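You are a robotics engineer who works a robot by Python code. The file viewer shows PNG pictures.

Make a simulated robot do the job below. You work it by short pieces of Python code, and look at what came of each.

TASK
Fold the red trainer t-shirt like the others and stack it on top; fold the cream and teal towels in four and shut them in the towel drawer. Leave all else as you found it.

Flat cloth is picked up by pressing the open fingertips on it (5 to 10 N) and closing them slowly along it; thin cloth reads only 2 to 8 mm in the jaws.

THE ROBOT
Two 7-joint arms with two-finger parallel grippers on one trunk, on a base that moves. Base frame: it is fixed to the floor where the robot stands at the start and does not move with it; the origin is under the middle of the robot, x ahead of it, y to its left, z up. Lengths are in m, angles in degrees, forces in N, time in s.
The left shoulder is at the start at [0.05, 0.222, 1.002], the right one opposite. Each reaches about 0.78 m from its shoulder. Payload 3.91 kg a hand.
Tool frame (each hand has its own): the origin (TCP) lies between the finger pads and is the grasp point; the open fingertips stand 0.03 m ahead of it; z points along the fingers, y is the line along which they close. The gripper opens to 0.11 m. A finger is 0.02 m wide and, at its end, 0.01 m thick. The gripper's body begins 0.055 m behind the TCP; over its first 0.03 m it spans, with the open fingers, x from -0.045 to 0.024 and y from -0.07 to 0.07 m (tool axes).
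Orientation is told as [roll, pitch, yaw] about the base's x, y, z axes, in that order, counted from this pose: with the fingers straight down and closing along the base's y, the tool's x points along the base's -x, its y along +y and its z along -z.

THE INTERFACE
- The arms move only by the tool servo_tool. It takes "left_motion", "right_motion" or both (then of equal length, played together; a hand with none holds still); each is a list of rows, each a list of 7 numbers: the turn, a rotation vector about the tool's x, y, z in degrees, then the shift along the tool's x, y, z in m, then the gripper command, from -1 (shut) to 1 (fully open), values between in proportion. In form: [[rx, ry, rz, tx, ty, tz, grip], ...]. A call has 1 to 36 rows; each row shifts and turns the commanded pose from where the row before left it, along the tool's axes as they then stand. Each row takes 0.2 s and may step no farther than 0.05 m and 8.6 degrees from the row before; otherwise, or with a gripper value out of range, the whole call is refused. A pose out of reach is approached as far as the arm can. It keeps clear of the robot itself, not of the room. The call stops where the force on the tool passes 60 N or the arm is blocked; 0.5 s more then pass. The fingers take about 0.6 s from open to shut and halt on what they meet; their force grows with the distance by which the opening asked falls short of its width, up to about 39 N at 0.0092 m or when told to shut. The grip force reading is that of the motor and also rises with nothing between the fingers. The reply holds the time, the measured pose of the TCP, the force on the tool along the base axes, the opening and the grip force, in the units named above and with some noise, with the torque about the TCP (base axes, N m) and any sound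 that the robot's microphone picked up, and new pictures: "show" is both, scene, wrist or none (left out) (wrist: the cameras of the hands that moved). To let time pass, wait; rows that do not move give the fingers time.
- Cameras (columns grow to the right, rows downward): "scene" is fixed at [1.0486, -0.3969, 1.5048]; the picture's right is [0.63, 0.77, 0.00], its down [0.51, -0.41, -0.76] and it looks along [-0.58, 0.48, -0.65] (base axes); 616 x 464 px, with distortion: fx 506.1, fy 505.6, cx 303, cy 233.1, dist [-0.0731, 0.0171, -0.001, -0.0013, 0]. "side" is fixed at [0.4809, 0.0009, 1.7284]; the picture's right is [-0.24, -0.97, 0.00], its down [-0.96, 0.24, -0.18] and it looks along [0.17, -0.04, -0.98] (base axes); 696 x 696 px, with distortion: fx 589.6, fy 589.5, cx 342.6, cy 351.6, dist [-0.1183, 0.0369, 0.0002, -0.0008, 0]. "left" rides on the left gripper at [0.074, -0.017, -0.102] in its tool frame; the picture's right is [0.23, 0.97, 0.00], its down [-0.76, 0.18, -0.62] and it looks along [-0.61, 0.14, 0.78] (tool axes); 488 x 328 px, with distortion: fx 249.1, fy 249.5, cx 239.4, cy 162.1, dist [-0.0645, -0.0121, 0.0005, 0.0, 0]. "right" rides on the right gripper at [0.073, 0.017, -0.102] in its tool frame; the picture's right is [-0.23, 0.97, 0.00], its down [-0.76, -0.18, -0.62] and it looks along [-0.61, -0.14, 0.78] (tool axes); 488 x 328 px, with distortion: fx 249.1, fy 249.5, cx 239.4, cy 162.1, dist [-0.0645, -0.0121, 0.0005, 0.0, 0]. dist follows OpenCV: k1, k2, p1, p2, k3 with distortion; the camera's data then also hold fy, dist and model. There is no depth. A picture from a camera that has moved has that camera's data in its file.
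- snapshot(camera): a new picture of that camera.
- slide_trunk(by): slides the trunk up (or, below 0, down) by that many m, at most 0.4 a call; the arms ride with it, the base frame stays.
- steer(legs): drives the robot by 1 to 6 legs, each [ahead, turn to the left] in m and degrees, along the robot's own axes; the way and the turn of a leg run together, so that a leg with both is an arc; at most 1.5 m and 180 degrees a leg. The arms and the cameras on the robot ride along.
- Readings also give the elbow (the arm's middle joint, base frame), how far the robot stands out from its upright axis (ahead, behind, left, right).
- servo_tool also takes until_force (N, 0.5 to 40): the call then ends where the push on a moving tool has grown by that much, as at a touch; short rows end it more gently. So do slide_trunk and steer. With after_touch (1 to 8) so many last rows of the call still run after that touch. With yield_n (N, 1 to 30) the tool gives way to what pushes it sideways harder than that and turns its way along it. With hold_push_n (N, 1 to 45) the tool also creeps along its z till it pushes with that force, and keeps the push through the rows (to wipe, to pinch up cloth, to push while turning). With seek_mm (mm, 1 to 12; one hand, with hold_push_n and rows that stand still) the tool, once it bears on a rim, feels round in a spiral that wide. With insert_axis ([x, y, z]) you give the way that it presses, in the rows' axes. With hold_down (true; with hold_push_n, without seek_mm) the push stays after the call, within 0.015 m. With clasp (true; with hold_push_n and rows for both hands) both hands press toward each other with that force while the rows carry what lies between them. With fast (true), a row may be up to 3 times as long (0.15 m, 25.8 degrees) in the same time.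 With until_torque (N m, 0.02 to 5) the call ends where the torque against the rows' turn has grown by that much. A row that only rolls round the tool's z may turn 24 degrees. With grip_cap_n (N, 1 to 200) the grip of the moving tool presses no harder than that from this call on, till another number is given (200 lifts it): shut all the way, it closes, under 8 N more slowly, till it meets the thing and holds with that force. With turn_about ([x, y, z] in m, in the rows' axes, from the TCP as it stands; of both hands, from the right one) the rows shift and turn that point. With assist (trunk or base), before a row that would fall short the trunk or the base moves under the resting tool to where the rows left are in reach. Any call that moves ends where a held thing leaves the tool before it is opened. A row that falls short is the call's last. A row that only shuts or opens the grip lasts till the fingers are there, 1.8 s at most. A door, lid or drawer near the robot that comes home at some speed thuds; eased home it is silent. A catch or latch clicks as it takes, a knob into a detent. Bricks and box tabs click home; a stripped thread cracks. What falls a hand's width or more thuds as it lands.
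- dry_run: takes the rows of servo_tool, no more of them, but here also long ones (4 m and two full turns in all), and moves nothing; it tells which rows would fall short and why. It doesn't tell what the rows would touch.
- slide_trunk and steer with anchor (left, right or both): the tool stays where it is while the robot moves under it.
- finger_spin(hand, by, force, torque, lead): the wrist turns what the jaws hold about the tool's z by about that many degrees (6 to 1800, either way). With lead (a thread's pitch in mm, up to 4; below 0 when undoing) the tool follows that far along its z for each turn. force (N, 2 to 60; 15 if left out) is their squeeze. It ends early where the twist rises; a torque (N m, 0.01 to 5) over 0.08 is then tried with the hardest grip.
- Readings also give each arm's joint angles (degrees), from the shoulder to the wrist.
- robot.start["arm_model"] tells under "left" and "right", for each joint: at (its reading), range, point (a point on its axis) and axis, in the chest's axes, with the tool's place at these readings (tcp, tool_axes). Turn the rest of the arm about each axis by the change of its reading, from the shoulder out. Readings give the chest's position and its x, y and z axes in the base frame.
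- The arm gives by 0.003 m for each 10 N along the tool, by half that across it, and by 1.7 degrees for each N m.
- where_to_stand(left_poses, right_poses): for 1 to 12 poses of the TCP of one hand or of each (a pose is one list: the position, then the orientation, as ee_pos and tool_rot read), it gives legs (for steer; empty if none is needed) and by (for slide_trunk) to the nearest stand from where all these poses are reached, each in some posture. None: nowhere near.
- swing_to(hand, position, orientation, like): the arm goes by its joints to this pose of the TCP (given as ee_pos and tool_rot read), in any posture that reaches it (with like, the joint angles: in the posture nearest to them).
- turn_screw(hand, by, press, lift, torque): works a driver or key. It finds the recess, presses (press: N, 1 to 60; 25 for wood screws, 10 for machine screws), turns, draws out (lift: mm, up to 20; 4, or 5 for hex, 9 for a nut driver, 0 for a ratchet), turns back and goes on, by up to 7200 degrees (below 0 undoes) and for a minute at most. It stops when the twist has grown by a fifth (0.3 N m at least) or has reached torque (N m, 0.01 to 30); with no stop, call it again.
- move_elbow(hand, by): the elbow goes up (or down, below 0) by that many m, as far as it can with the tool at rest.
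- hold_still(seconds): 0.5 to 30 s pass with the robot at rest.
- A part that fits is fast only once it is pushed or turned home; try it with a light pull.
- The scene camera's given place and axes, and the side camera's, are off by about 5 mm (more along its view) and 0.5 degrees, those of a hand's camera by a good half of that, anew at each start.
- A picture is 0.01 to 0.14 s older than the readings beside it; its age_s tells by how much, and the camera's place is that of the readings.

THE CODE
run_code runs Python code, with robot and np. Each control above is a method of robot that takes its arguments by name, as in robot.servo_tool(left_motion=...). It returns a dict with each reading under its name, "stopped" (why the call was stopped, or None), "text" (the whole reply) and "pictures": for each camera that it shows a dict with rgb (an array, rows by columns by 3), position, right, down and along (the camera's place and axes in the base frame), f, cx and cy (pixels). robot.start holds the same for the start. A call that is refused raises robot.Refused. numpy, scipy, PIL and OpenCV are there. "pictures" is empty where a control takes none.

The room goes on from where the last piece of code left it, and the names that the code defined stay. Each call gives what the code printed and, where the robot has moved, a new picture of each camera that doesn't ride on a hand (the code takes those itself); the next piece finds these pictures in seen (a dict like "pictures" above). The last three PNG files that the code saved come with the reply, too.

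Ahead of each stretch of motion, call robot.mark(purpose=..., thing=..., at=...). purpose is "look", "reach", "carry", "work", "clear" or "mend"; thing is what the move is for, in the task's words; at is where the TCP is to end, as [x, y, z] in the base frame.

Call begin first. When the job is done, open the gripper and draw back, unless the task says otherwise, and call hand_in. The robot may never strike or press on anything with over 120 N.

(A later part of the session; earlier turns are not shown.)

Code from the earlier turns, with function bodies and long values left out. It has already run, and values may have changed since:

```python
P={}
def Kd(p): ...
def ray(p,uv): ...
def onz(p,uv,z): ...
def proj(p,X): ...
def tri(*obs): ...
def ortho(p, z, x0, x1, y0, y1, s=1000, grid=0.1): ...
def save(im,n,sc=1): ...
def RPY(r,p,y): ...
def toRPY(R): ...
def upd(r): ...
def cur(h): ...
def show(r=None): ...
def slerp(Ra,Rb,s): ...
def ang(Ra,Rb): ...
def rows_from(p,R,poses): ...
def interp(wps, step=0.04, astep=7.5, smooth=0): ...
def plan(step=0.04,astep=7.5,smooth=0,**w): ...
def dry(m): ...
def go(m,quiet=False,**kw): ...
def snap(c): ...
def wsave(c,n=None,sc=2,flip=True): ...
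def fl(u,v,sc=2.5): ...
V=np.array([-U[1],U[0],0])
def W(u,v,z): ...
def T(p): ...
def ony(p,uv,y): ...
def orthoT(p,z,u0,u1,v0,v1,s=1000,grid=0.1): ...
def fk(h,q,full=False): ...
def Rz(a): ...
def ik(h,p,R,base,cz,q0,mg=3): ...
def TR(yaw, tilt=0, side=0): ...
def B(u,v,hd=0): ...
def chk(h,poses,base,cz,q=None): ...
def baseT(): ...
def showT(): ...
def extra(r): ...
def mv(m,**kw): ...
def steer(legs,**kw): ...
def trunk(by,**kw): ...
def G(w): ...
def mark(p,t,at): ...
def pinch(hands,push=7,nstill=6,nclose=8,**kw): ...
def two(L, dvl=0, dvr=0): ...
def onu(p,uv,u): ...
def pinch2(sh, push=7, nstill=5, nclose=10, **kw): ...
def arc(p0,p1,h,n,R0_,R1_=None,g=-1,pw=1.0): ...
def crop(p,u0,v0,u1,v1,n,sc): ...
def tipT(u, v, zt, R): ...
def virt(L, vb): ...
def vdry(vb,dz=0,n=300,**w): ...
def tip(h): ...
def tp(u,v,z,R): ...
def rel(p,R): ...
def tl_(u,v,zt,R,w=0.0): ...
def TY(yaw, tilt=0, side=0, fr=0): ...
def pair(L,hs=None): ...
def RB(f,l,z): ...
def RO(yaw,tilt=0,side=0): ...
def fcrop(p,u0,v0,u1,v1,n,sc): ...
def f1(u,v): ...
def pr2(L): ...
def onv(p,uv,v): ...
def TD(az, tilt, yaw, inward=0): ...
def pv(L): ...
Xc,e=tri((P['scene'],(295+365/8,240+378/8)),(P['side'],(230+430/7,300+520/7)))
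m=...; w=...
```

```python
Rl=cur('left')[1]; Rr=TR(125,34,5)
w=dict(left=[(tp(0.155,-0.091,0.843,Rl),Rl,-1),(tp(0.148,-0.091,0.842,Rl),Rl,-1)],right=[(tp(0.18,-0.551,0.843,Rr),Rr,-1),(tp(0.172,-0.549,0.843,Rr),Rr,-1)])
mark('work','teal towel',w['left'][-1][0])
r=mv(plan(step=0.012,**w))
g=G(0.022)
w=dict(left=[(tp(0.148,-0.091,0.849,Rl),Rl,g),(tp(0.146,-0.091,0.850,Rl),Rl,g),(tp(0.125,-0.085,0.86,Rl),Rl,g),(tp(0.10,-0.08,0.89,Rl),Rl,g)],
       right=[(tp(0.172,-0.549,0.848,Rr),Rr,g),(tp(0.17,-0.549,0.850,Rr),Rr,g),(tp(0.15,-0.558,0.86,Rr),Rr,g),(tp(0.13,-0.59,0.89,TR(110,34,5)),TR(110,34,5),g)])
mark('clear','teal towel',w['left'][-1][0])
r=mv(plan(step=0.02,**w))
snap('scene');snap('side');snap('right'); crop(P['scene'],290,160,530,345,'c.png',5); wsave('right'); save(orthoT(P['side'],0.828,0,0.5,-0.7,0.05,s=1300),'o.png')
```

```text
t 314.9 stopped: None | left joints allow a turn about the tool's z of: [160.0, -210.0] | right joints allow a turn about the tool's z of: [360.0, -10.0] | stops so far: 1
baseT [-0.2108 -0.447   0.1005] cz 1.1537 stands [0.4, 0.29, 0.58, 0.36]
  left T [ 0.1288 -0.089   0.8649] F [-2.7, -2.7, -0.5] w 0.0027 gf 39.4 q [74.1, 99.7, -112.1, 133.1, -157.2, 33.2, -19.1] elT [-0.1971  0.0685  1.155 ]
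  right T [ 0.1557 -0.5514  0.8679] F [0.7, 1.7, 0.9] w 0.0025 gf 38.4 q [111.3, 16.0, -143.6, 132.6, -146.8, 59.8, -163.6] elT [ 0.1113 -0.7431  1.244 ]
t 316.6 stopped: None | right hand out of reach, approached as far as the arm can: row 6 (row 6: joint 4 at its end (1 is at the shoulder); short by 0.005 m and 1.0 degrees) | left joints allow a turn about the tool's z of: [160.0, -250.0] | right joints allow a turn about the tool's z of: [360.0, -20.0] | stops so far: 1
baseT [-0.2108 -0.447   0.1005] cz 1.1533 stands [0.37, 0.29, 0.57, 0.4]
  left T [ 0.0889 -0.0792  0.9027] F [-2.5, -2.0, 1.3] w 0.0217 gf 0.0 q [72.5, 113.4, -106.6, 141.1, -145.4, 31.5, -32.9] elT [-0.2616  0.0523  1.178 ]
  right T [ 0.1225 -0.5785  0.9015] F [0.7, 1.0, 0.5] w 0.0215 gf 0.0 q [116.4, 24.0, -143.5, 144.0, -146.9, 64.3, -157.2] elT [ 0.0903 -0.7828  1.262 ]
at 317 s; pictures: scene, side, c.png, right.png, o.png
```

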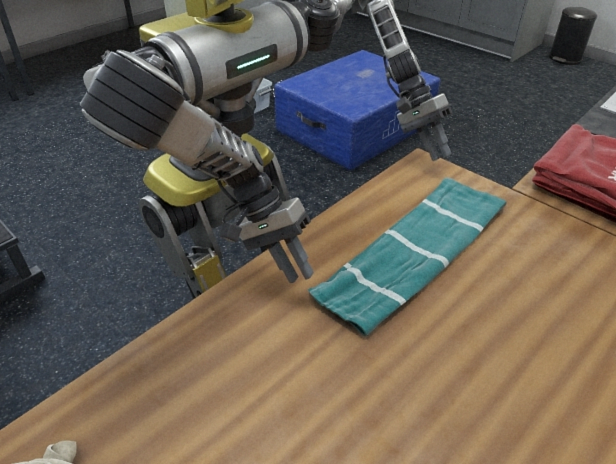

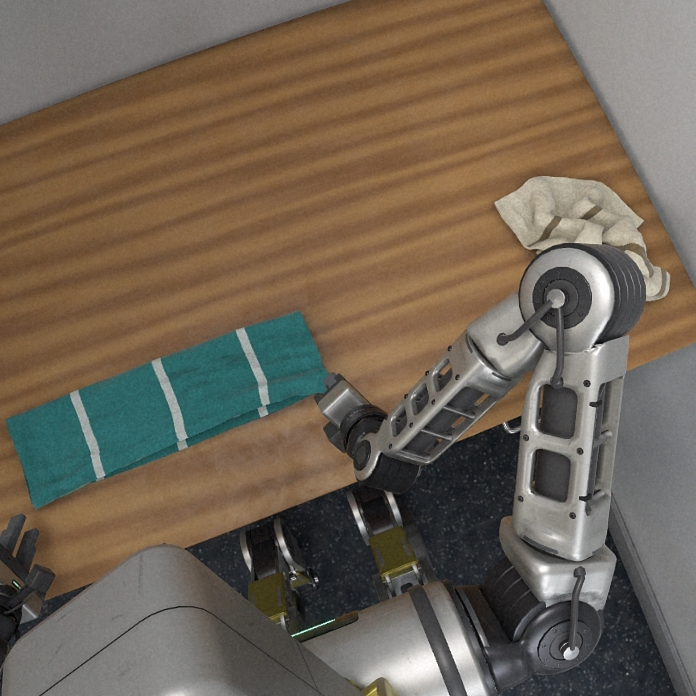

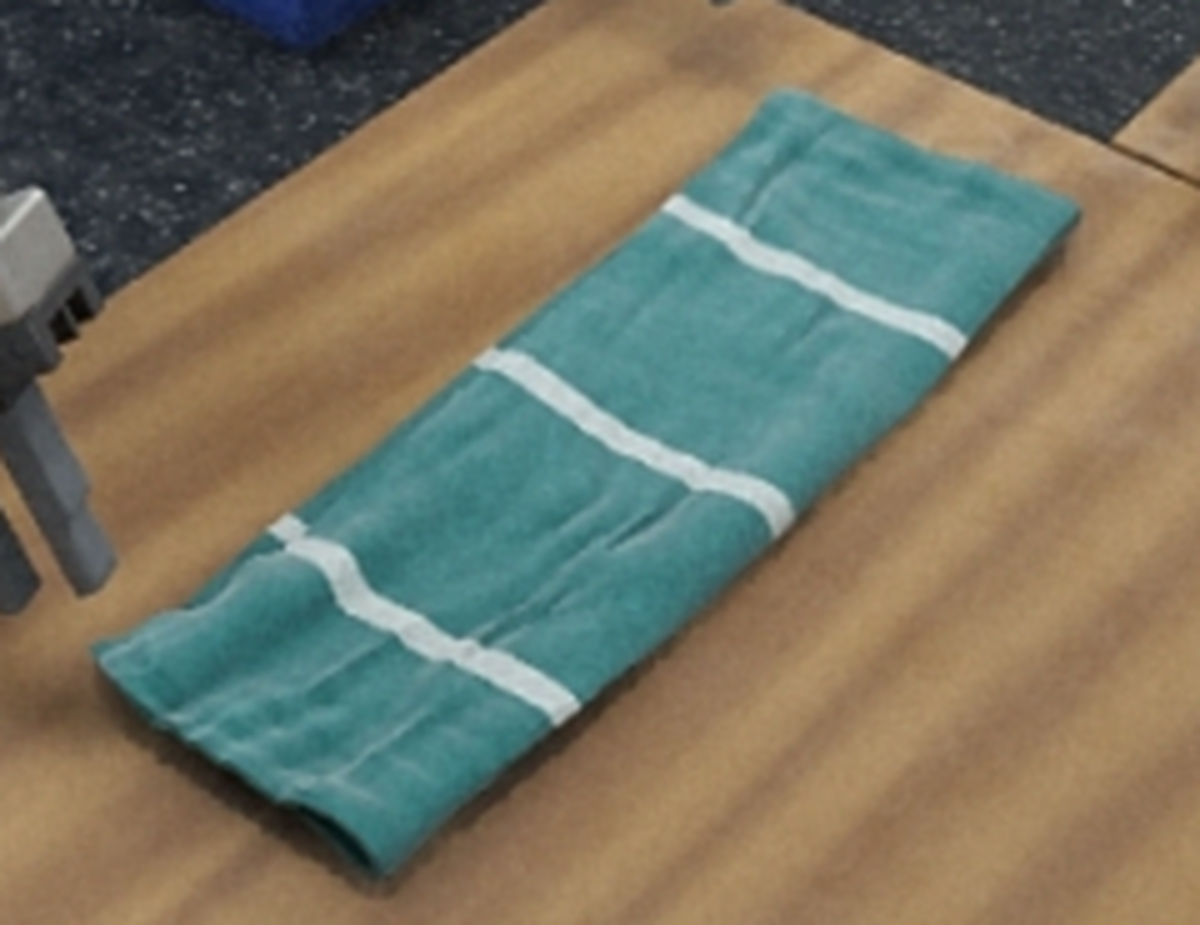

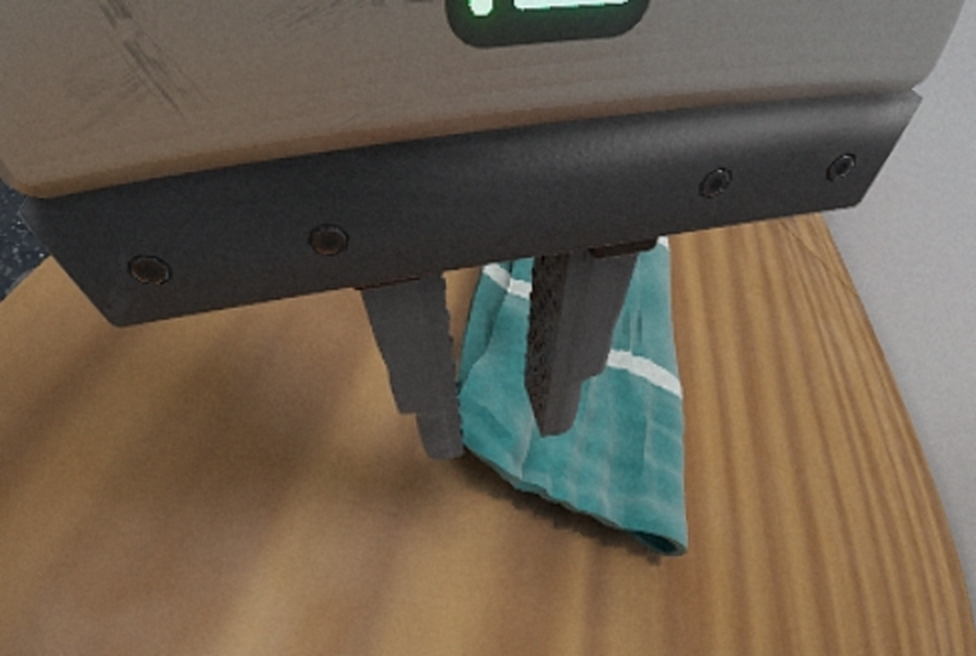

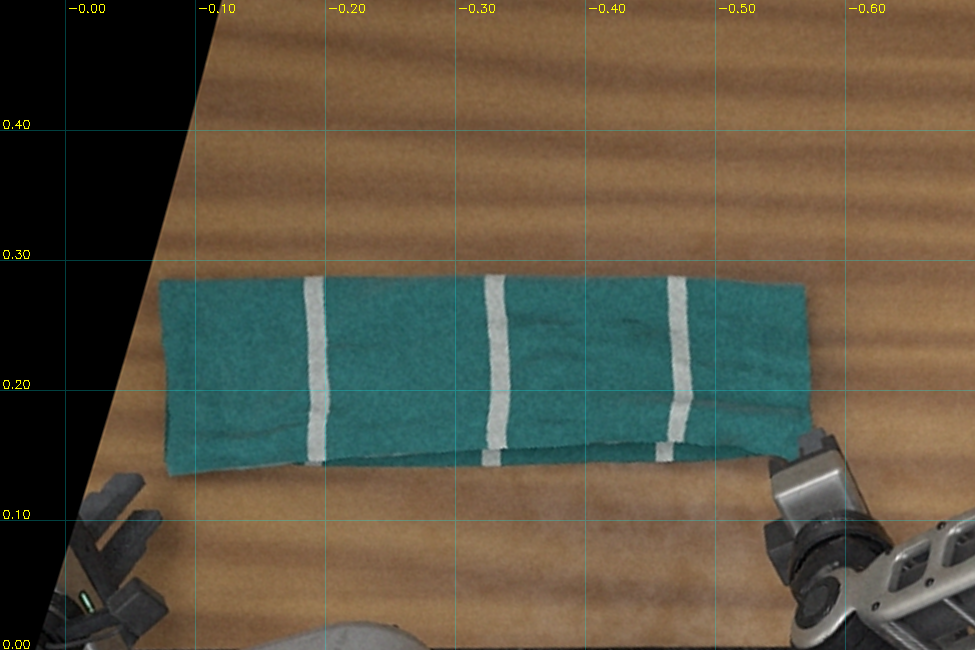

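```python
save(orthoT(P['side'],0.826,0.1,0.45,-1.22,-0.85,s=2500,grid=0.05),'o.png')
crop(P['scene'],0,410,120,464,'c.png',8)
Rg=TR(0,5,4)
for Rg in (TR(0,5,4),TR(0,12,4),TR(10,12,4)):
    wl=[(tp(0.16,-0.25,0.95,TR(45,20,0)),TR(45,20,0)),(tp(0.21,-0.5575,0.88,Rg),Rg),(tp(0.21,-0.5575,0.826,Rg),Rg),(tp(0.21,-0.33,1.02,Rg),Rg),(tp(0.21,-0.1,0.85,TR(0,5,-35)),TR(0,5,-35))]
    wr=[(tp(0.2,-0.75,0.98,TR(40,25,5)),TR(40,25,5)),(tp(0.3,-0.9,0.95,TR(0,20,0)),TR(0,20,0))]; wr+=[wr[-1]]*3
    dry(plan(step=0.1,astep=25,left=wl,right=wr))
```

```text
left hand would fall short: row 1, 2, 3, 16 (row 1: joint 4 at its end (1 is at the shoulder); short by 0.009 m and 2.0 degrees; another posture of the arm reaches the last pose; with assist the robot looks for a place from which the rows are in reach)
right hand would fall short: row 1 (row 1: joint 4 at its end (1 is at the shoulder); short by 0.036 m and 12.0 degrees; another posture of the arm reaches the last pose; with assist the robot looks for a place from which the rows are in reach)
left hand would fall short: row 1, 2, 3, 16 (row 1: joint 4 at its end (1 is at the shoulder); short by 0.009 m and 2.0 degrees; another posture of the arm reaches the last pose; with assist the robot looks for a place from which the rows are in reach)
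right hand would fall short: row 1 (row 1: joint 4 at its end (1 is at the shoulder); short by 0.036 m and 12.0 degrees; another posture of the arm reaches the last pose; with assist the robot looks for a place from which the rows are in reach)
left hand would fall short: row 1, 2, 3, 16 (row 1: joint 4 at its end (1 is at the shoulder); short by 0.009 m and 2.0 degrees; another posture of the arm reaches the last pose; with assist the robot looks for a place from which the rows are in reach)
right hand would fall short: row 1 (row 1: joint 4 at its end (1 is at the shoulder); short by 0.036 m and 12.0 degrees; another posture of the arm reaches the last pose; with assist the robot looks for a place from which the rows are in reach)
at 317 s; pictures: scene, side, o.png, c.png
```

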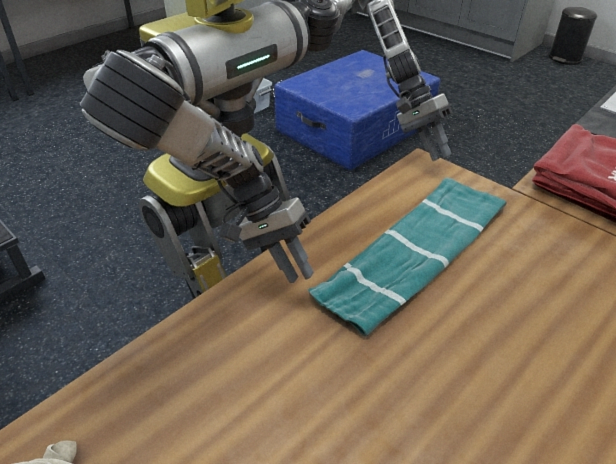

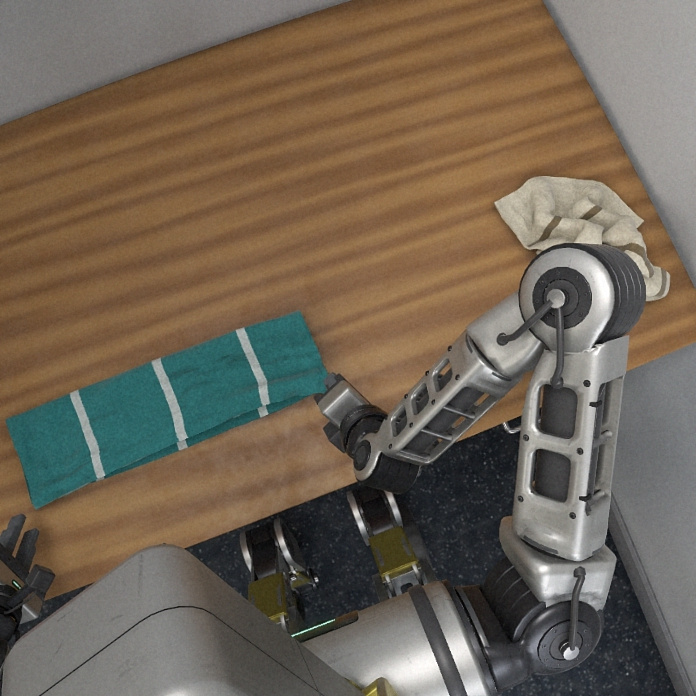

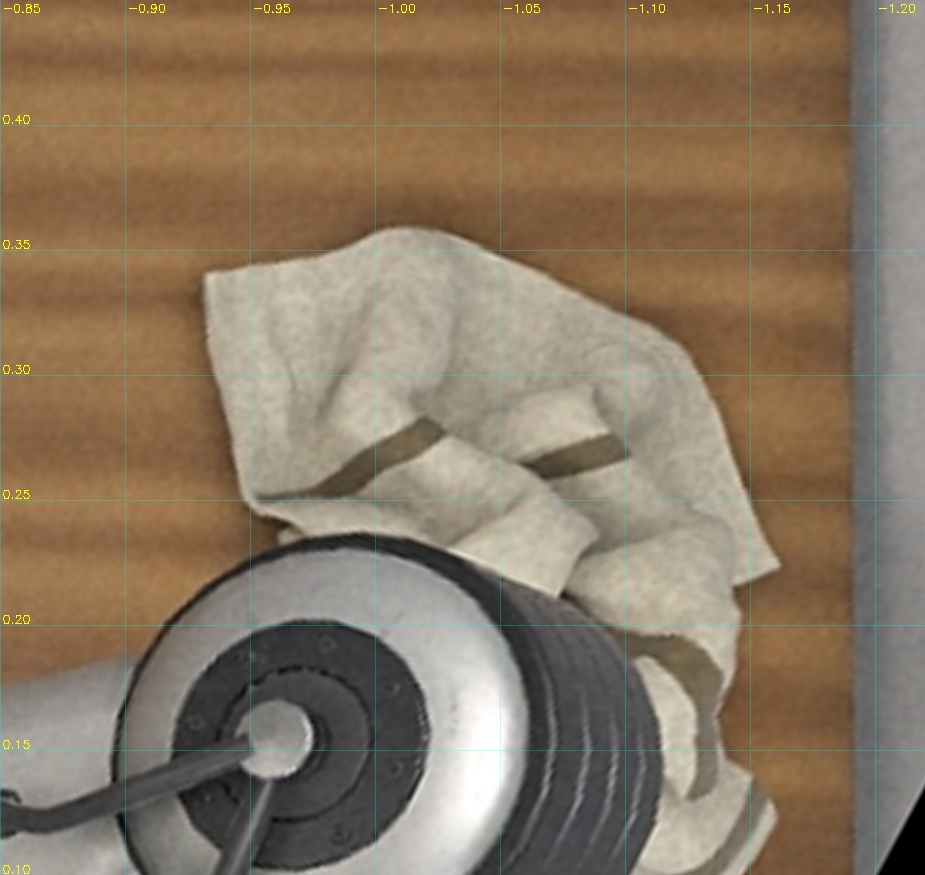

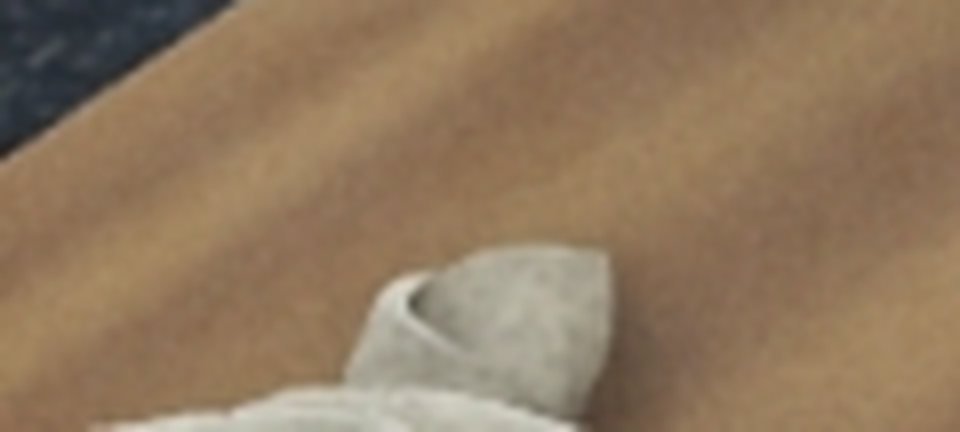

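```python
X,e=tri((P['scene'],(610/8,410+252/8)),(P['side'],tuple(proj(P['side'],W(0.34,-0.932,0.826)[None])[0]))); print(T(X),e)
for Rg,Re in ((TR(0,5,4),TR(0,5,-25)),(TR(0,8,4),TR(0,10,-35)),(TR(5,8,4),TR(5,10,-15))):
    wl=[(tp(0.19,-0.14,0.92,TR(70,28,-5)),TR(70,28,-5)),(tp(0.23,-0.33,0.93,TR(35,15,0)),TR(35,15,0)),(tp(0.21,-0.5575,0.88,Rg),Rg),(tp(0.21,-0.5575,0.826,Rg),Rg),(tp(0.21,-0.33,1.02,Rg),Rg),(tp(0.21,-0.1,0.85,Re),Re)]
    wr=[(tp(0.21,-0.66,0.93,TR(85,28,5)),TR(85,28,5)),(tp(0.27,-0.76,0.96,TR(40,25,5)),TR(40,25,5)),(tp(0.3,-0.88,0.95,TR(0,20,0)),TR(0,20,0))]; wr+=[wr[-1]]*3
    m=plan(step=0.1,astep=25,left=wl,right=wr); print(len(m['left_motion'])); dry(m)
```

```text
[ 0.2592 -0.9332  0.9998] [0.0756, 0.0756]
14
right hand would fall short: row 2, 3, 4 (row 2: joint 3, 7 at its end (1 is at the shoulder); short by 0.01 m and 2.0 degrees; another posture of the arm reaches the last pose; with assist the robot looks for a place from which the rows are in reach)
15
right hand would fall short: row 2, 3, 4 (row 2: joint 3, 7 at its end (1 is at the shoulder); short by 0.01 m and 2.0 degrees; another posture of the arm reaches the last pose; with assist the robot looks for a place from which the rows are in reach)
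14
right hand would fall short: row 2, 3, 4 (row 2: joint 3, 7 at its end (1 is at the shoulder); short by 0.01 m and 2.0 degrees; another posture of the arm reaches the last pose; with assist the robot looks for a place from which the rows are in reach)
at 317 s; pictures: scene, side
```

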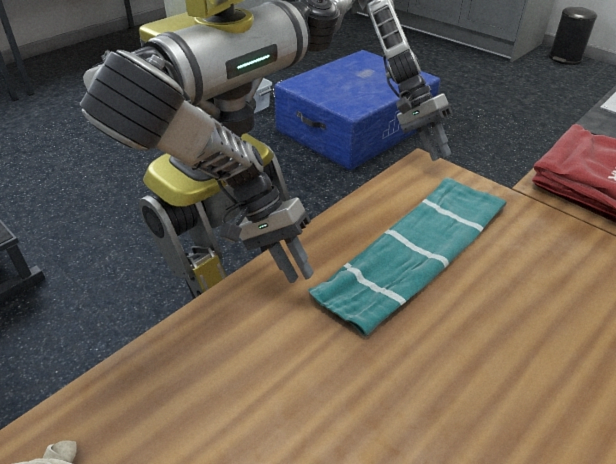

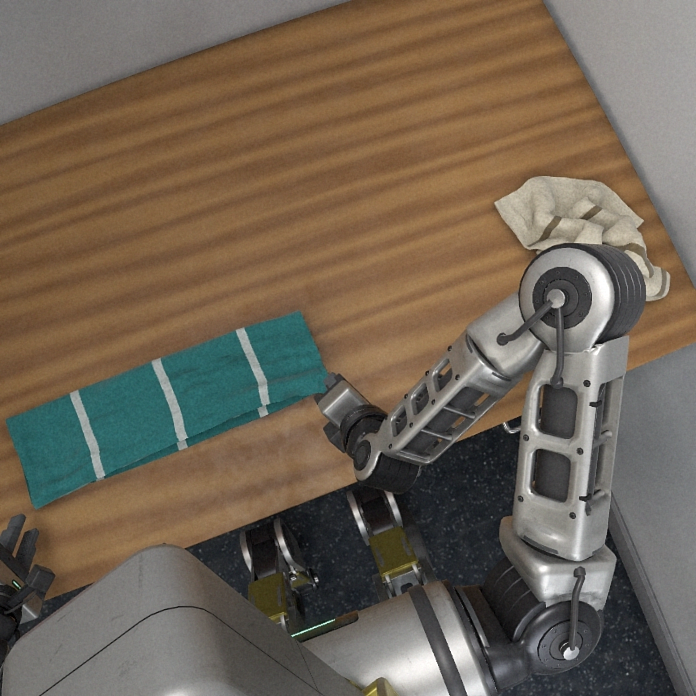

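```python
Rg=TR(0,6,4); g=G(0.046)
Rc=TR(-38,15,0)
wl=[(tp(0.19,-0.14,0.92,TR(70,28,-5)),TR(70,28,-5),g),(tp(0.23,-0.33,0.93,TR(35,15,0)),TR(35,15,0),g),(tp(0.21,-0.53,0.895,Rg),Rg,g),(tp(0.208,-0.5575,0.85,Rg),Rg,g)]
wr=[(tp(0.19,-0.63,0.93,TR(68,28,5)),TR(68,28,5),g),(tp(0.25,-0.73,0.96,TR(20,25,5)),TR(20,25,5),g),(tp(0.30,-0.86,0.95,TR(-28,18,0)),TR(-28,18,0),g),(tp(0.315,-0.91,0.93,Rc),Rc,g)]
m=plan(step=0.04,astep=8.4,smooth=1,left=wl,right=wr); print(len(m['left_motion'])); r=dry(m)
if 'every row is in reach' in r['text']:
    mark('reach','teal towel',wl[-1][0]); r=mv(m)
    snap('scene');snap('left');snap('right'); wsave('left'); wsave('right'); crop(P['scene'],280,230,420,350,'c.png',6)
```

```text
20
every row is in reach
t 321.1 stopped: None | left joints allow a turn about the tool's z of: [70.0, -290.0] | right joints allow a turn about the tool's z of: [300.0, -40.0] | stops so far: 1
baseT [-0.2108 -0.447   0.1005] cz 1.1545 stands [0.56, 0.29, 0.29, 0.55]
  left T [ 0.2043 -0.5601  0.8818] F [-1.7, 0.3, 0.2] w 0.0458 gf 0.0 q [80.8, -8.6, -95.4, 71.9, -103.8, 86.2, -98.2] elT [ 0.1233 -0.2922  1.1061]
  right T [ 0.3056 -0.9105  0.9575] F [0.5, 0.7, 0.8] w 0.0458 gf 0.0 q [110.1, 64.5, -122.2, 76.6, -80.2, 63.8, -132.9] elT [-0.026  -0.9338  1.194 ]
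at 321 s; pictures: scene, side, left.png, right.png, c.png
```

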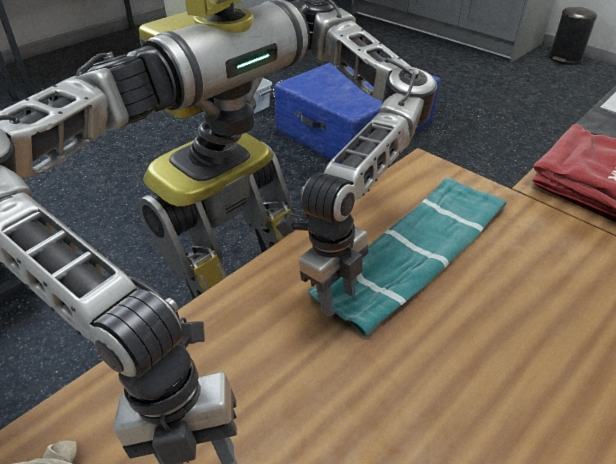

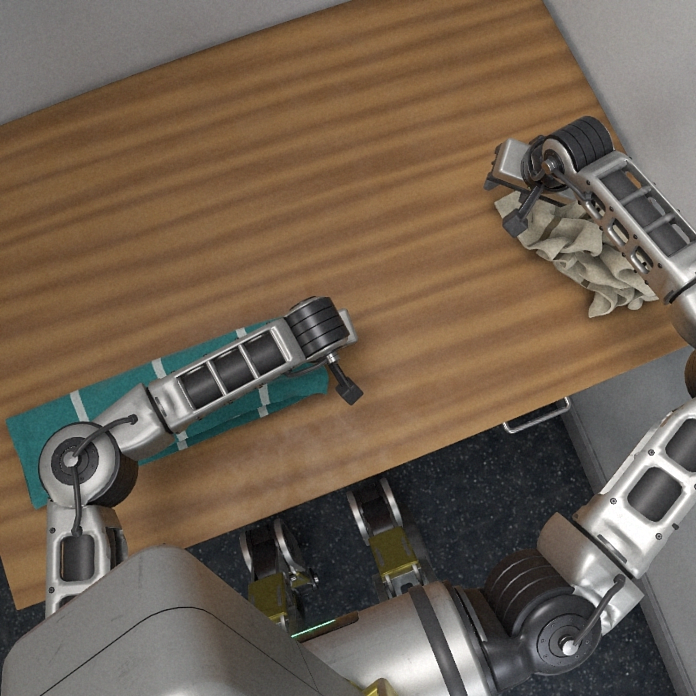

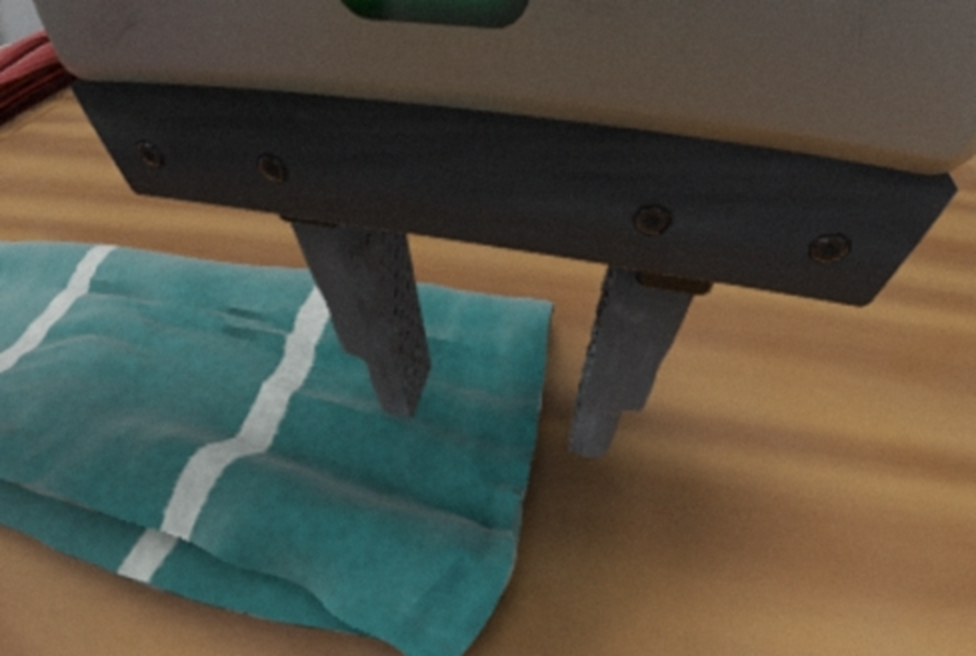

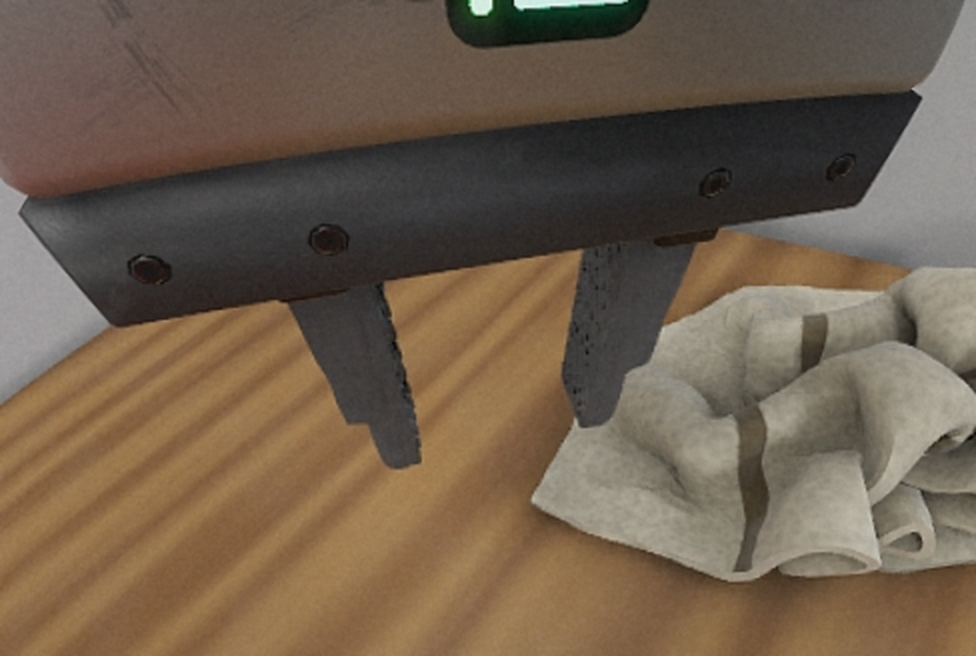

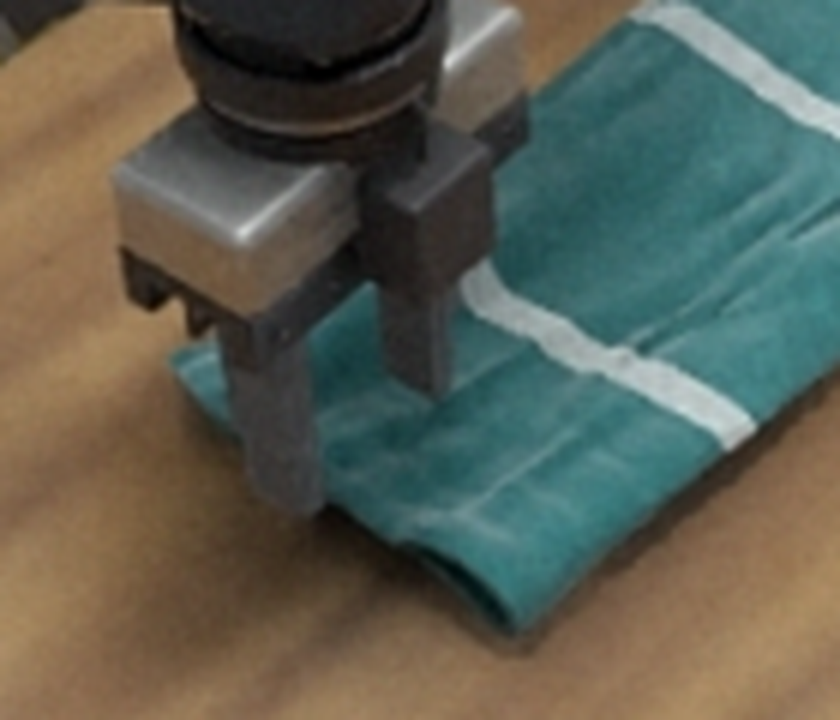

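```python
for uv in [(535,430),(520,520),(551,303)]: print(T(onz(P['left'],fl(*uv,2),0.828)))
mark('reach','teal towel',tp(0.208,-0.556,0.824,Rg))
r=mv(plan(step=0.01,left=[(tp(0.208,-0.556,0.832,Rg),Rg)]))
r=pinch2({'left':0.019*V},push=7)
snap('scene');snap('left'); wsave('left'); crop(P['scene'],280,230,420,350,'c.png',6)
```

```text
[ 0.2171 -0.5679  0.828 ]
[ 0.1842 -0.5691  0.828 ]
[ 0.2831 -0.5634  0.828 ]
t 322.0 stopped: None | left joints allow a turn about the tool's z of: [70.0, -290.0] | stops so far: 1
baseT [-0.2108 -0.447   0.1005] cz 1.1544 stands [0.56, 0.29, 0.29, 0.55]
  left T [ 0.2053 -0.5573  0.8622] F [-3.5, -0.4, 0.4] w 0.0458 gf 0.1 q [79.1, -8.6, -97.2, 71.1, -105.3, 84.3, -98.2] elT [ 0.1213 -0.292   1.097 ]
  right T [ 0.3055 -0.9103  0.9578] F [0.8, 0.7, 1.0] w 0.0458 gf 0.0 q [110.2, 64.6, -122.2, 76.8, -80.5, 63.7, -132.8] elT [-0.0271 -0.9347  1.194 ]
t 325.6 stopped: None | left joints allow a turn about the tool's z of: [70.0, -290.0] | stops so far: 1
baseT [-0.2108 -0.447   0.1005] cz 1.1544 stands [0.56, 0.29, 0.29, 0.55]
  left T [ 0.2058 -0.5398  0.8561] F [-1.4, -4.3, 6.7] w 0.007 gf 6.1 q [78.9, -5.1, -98.0, 75.1, -106.1, 83.4, -97.5] elT [ 0.1245 -0.2742  1.095 ]
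  right T [ 0.3052 -0.9105  0.9579] F [0.8, 0.6, 1.1] w 0.0458 gf 0.1 q [110.2, 64.6, -122.2, 76.8, -80.5, 63.7, -132.8] elT [-0.0271 -0.9347  1.194 ]
at 326 s; pictures: scene, side, left.png, c.png
```

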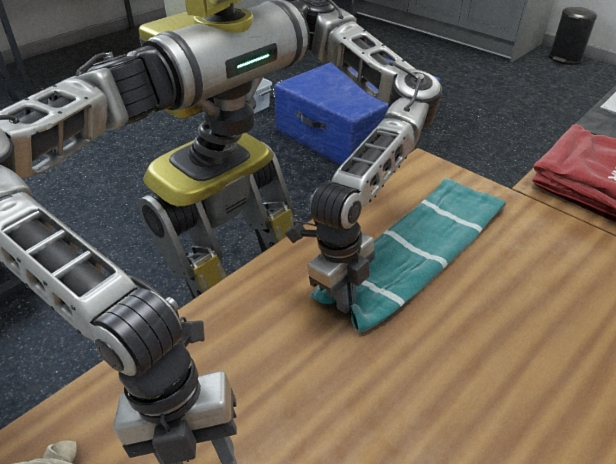

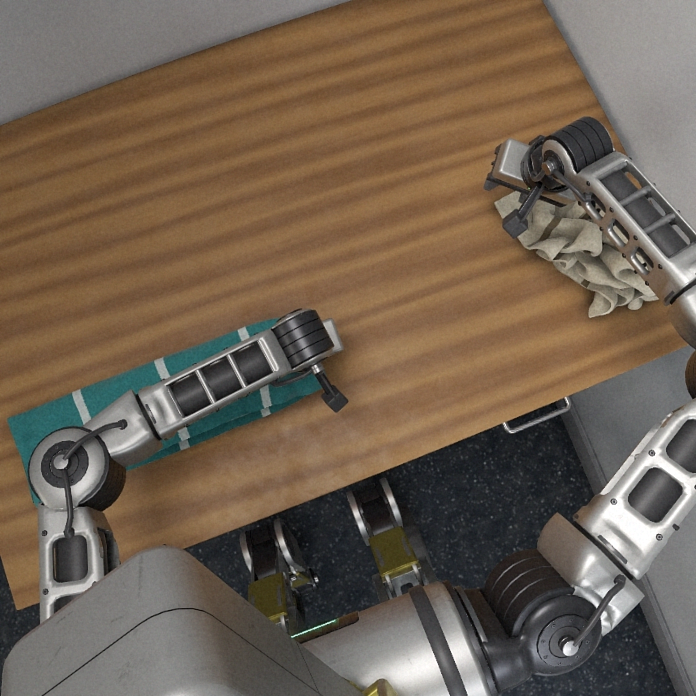

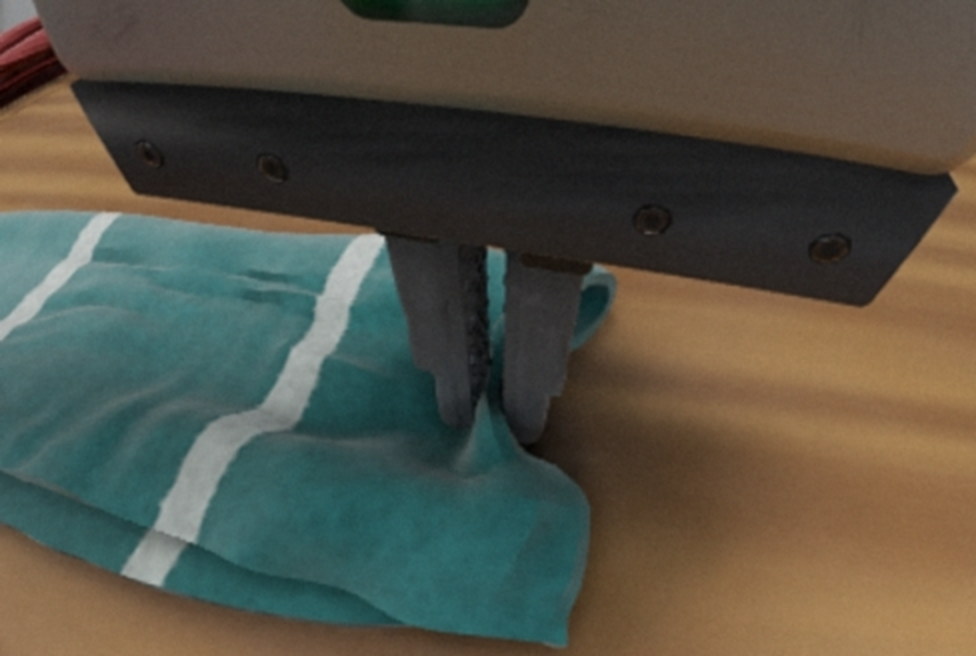

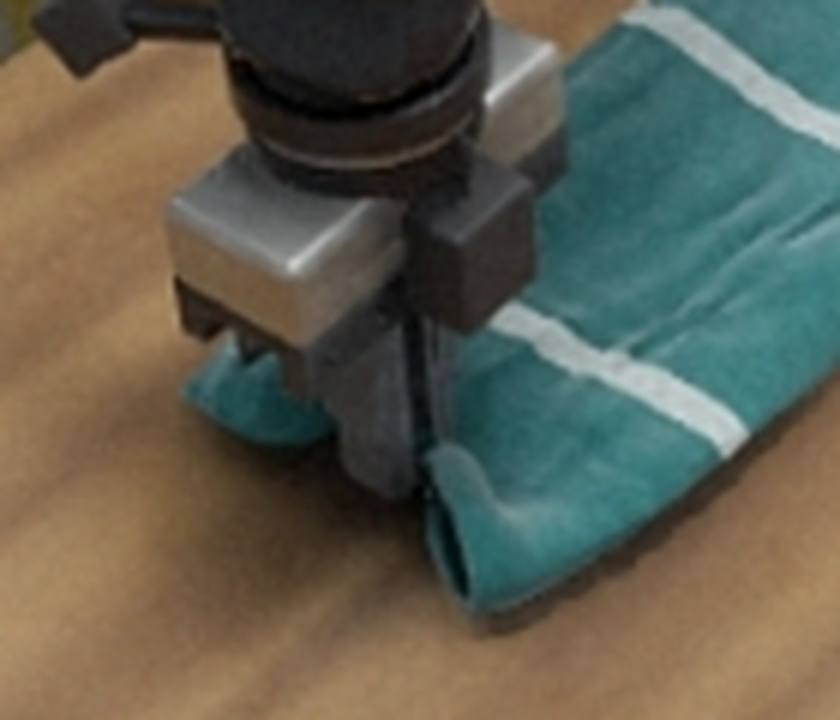

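```python
p,R=cur('left')
R1=TR(0,6,4)
w=[(p+[0,0,0.002],R,-1),(p+[0,0,0.004],R,-1),(tp(0.209,-0.53,0.86,R1),R1),(tp(0.21,-0.50,0.91,R1),R1),(tp(0.21,-0.45,0.955,R1),R1)]
mark('work','teal towel',tp(0.21,-0.10,0.85,R1))
r=mv(plan(step=0.022,left=w))
snap('scene');snap('left');snap('right'); wsave('left'); crop(P['scene'],280,150,520,350,'c.png',4)
```

```text
t 328.3 stopped: None | left joints allow a turn about the tool's z of: [70.0, -270.0] | stops so far: 1
baseT [-0.2108 -0.447   0.1005] cz 1.1544 stands [0.56, 0.29, 0.32, 0.55]
  left T [ 0.2077 -0.4505  0.9822] F [-0.8, -0.2, -1.4] w 0.0068 gf 5.0 q [91.4, 12.8, -88.5, 94.9, -94.6, 95.1, -98.1] elT [ 0.1308 -0.1823  1.162 ]
  right T [ 0.3055 -0.9104  0.9577] F [0.8, 0.6, 1.1] w 0.0458 gf 0.1 q [110.2, 64.6, -122.2, 76.8, -80.5, 63.7, -132.8] elT [-0.0271 -0.9347  1.194 ]
at 329 s; pictures: scene, side, left.png, c.png
```

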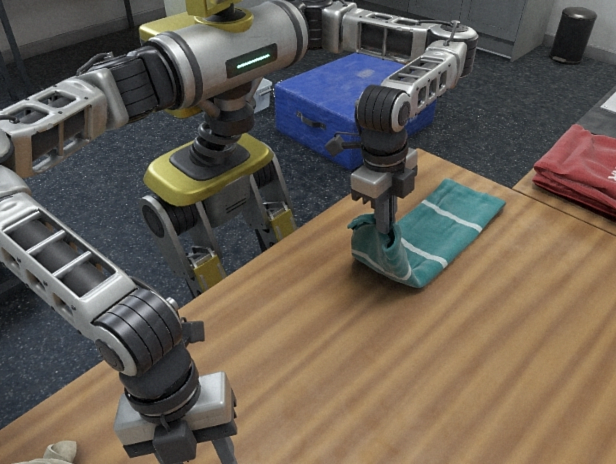

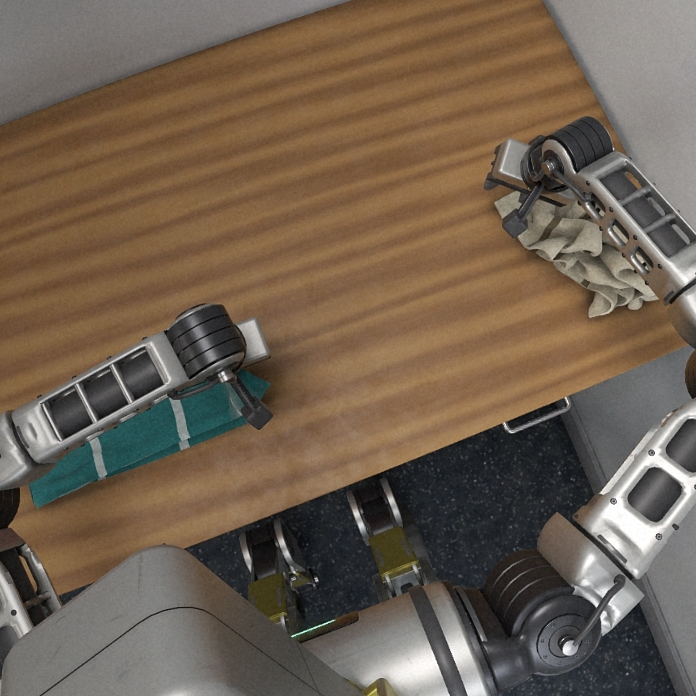

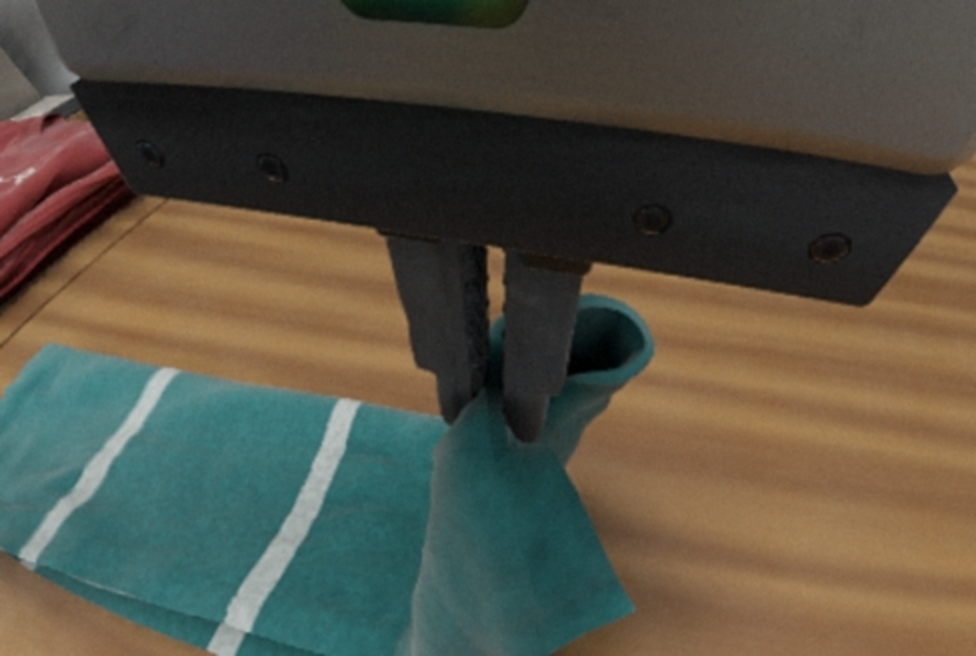

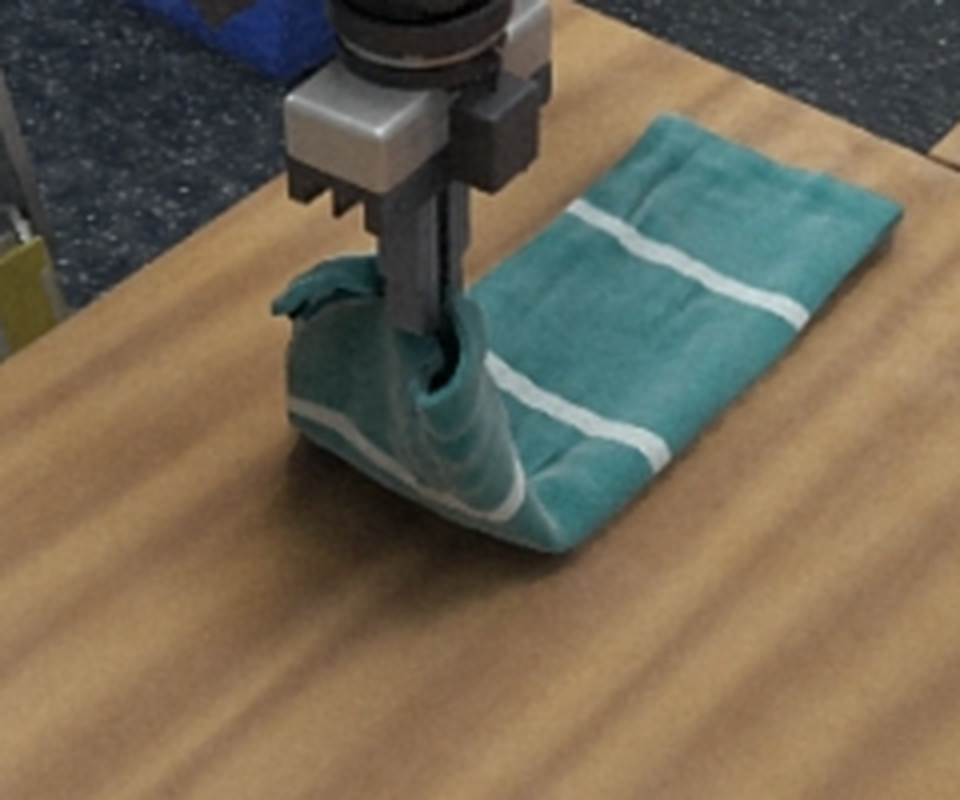

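```python
for sd in (-55,-45,-35):
    Rs=[TR(0,6,s*sd) for s in (0.1,0.3,0.55,0.8,1.0)]
    pts=[(0.21,-0.38,0.99),(0.21,-0.30,0.995),(0.209,-0.22,0.965),(0.208,-0.15,0.905),(0.207,-0.108,0.853)]
    w=[(tp(*a,R),R) for a,R in zip(pts,Rs)]
    m=plan(step=0.028,smooth=1,left=w); r=dry(m)
    if 'every row is in reach' in r['text']: break
print(sd); r=mv(m)
snap('scene');snap('left');snap('side'); wsave('left'); crop(P['scene'],360,130,530,290,'c.png',6); save(orthoT(P['side'],0.832,0.05,0.4,-0.45,0.05,s=1800),'o.png')
```

```text
left hand would fall short: row 17, 18 (row 17: joint 7 at its end (1 is at the shoulder); short by 0.017 m and 3.0 degrees; another posture of the arm reaches the last pose; with assist the robot looks for a place from which the rows are in reach)
left hand would fall short: row 18 (row 18: joint 7 at its end (1 is at the shoulder); short by 0.02 m and 3.0 degrees; another posture of the arm reaches the last pose; with assist the robot looks for a place from which the rows are in reach)
every row is in reach
-35
t 333.9 stopped: None | left joints allow a turn about the tool's z of: [0.0, -340.0] | stops so far: 1
baseT [-0.2108 -0.447   0.1005] cz 1.1554 stands [0.56, 0.29, 0.54, 0.55]
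  left T [ 0.2058 -0.0917  0.8772] F [-1.5, -0.5, 0.4] w 0.0044 gf 38.9 q [16.5, 59.6, -11.9, 89.2, -85.2, 85.8, -172.6] elT [-0.1015  0.0266  1.013 ]
  right T [ 0.3055 -0.9103  0.9576] F [-0.5, 0.1, 0.7] w 0.0458 gf 0.0 q [110.1, 64.6, -122.2, 76.8, -80.5, 63.6, -132.8] elT [-0.0271 -0.9347  1.194 ]
at 334 s; pictures: scene, side, left.png, c.png, o.png
```

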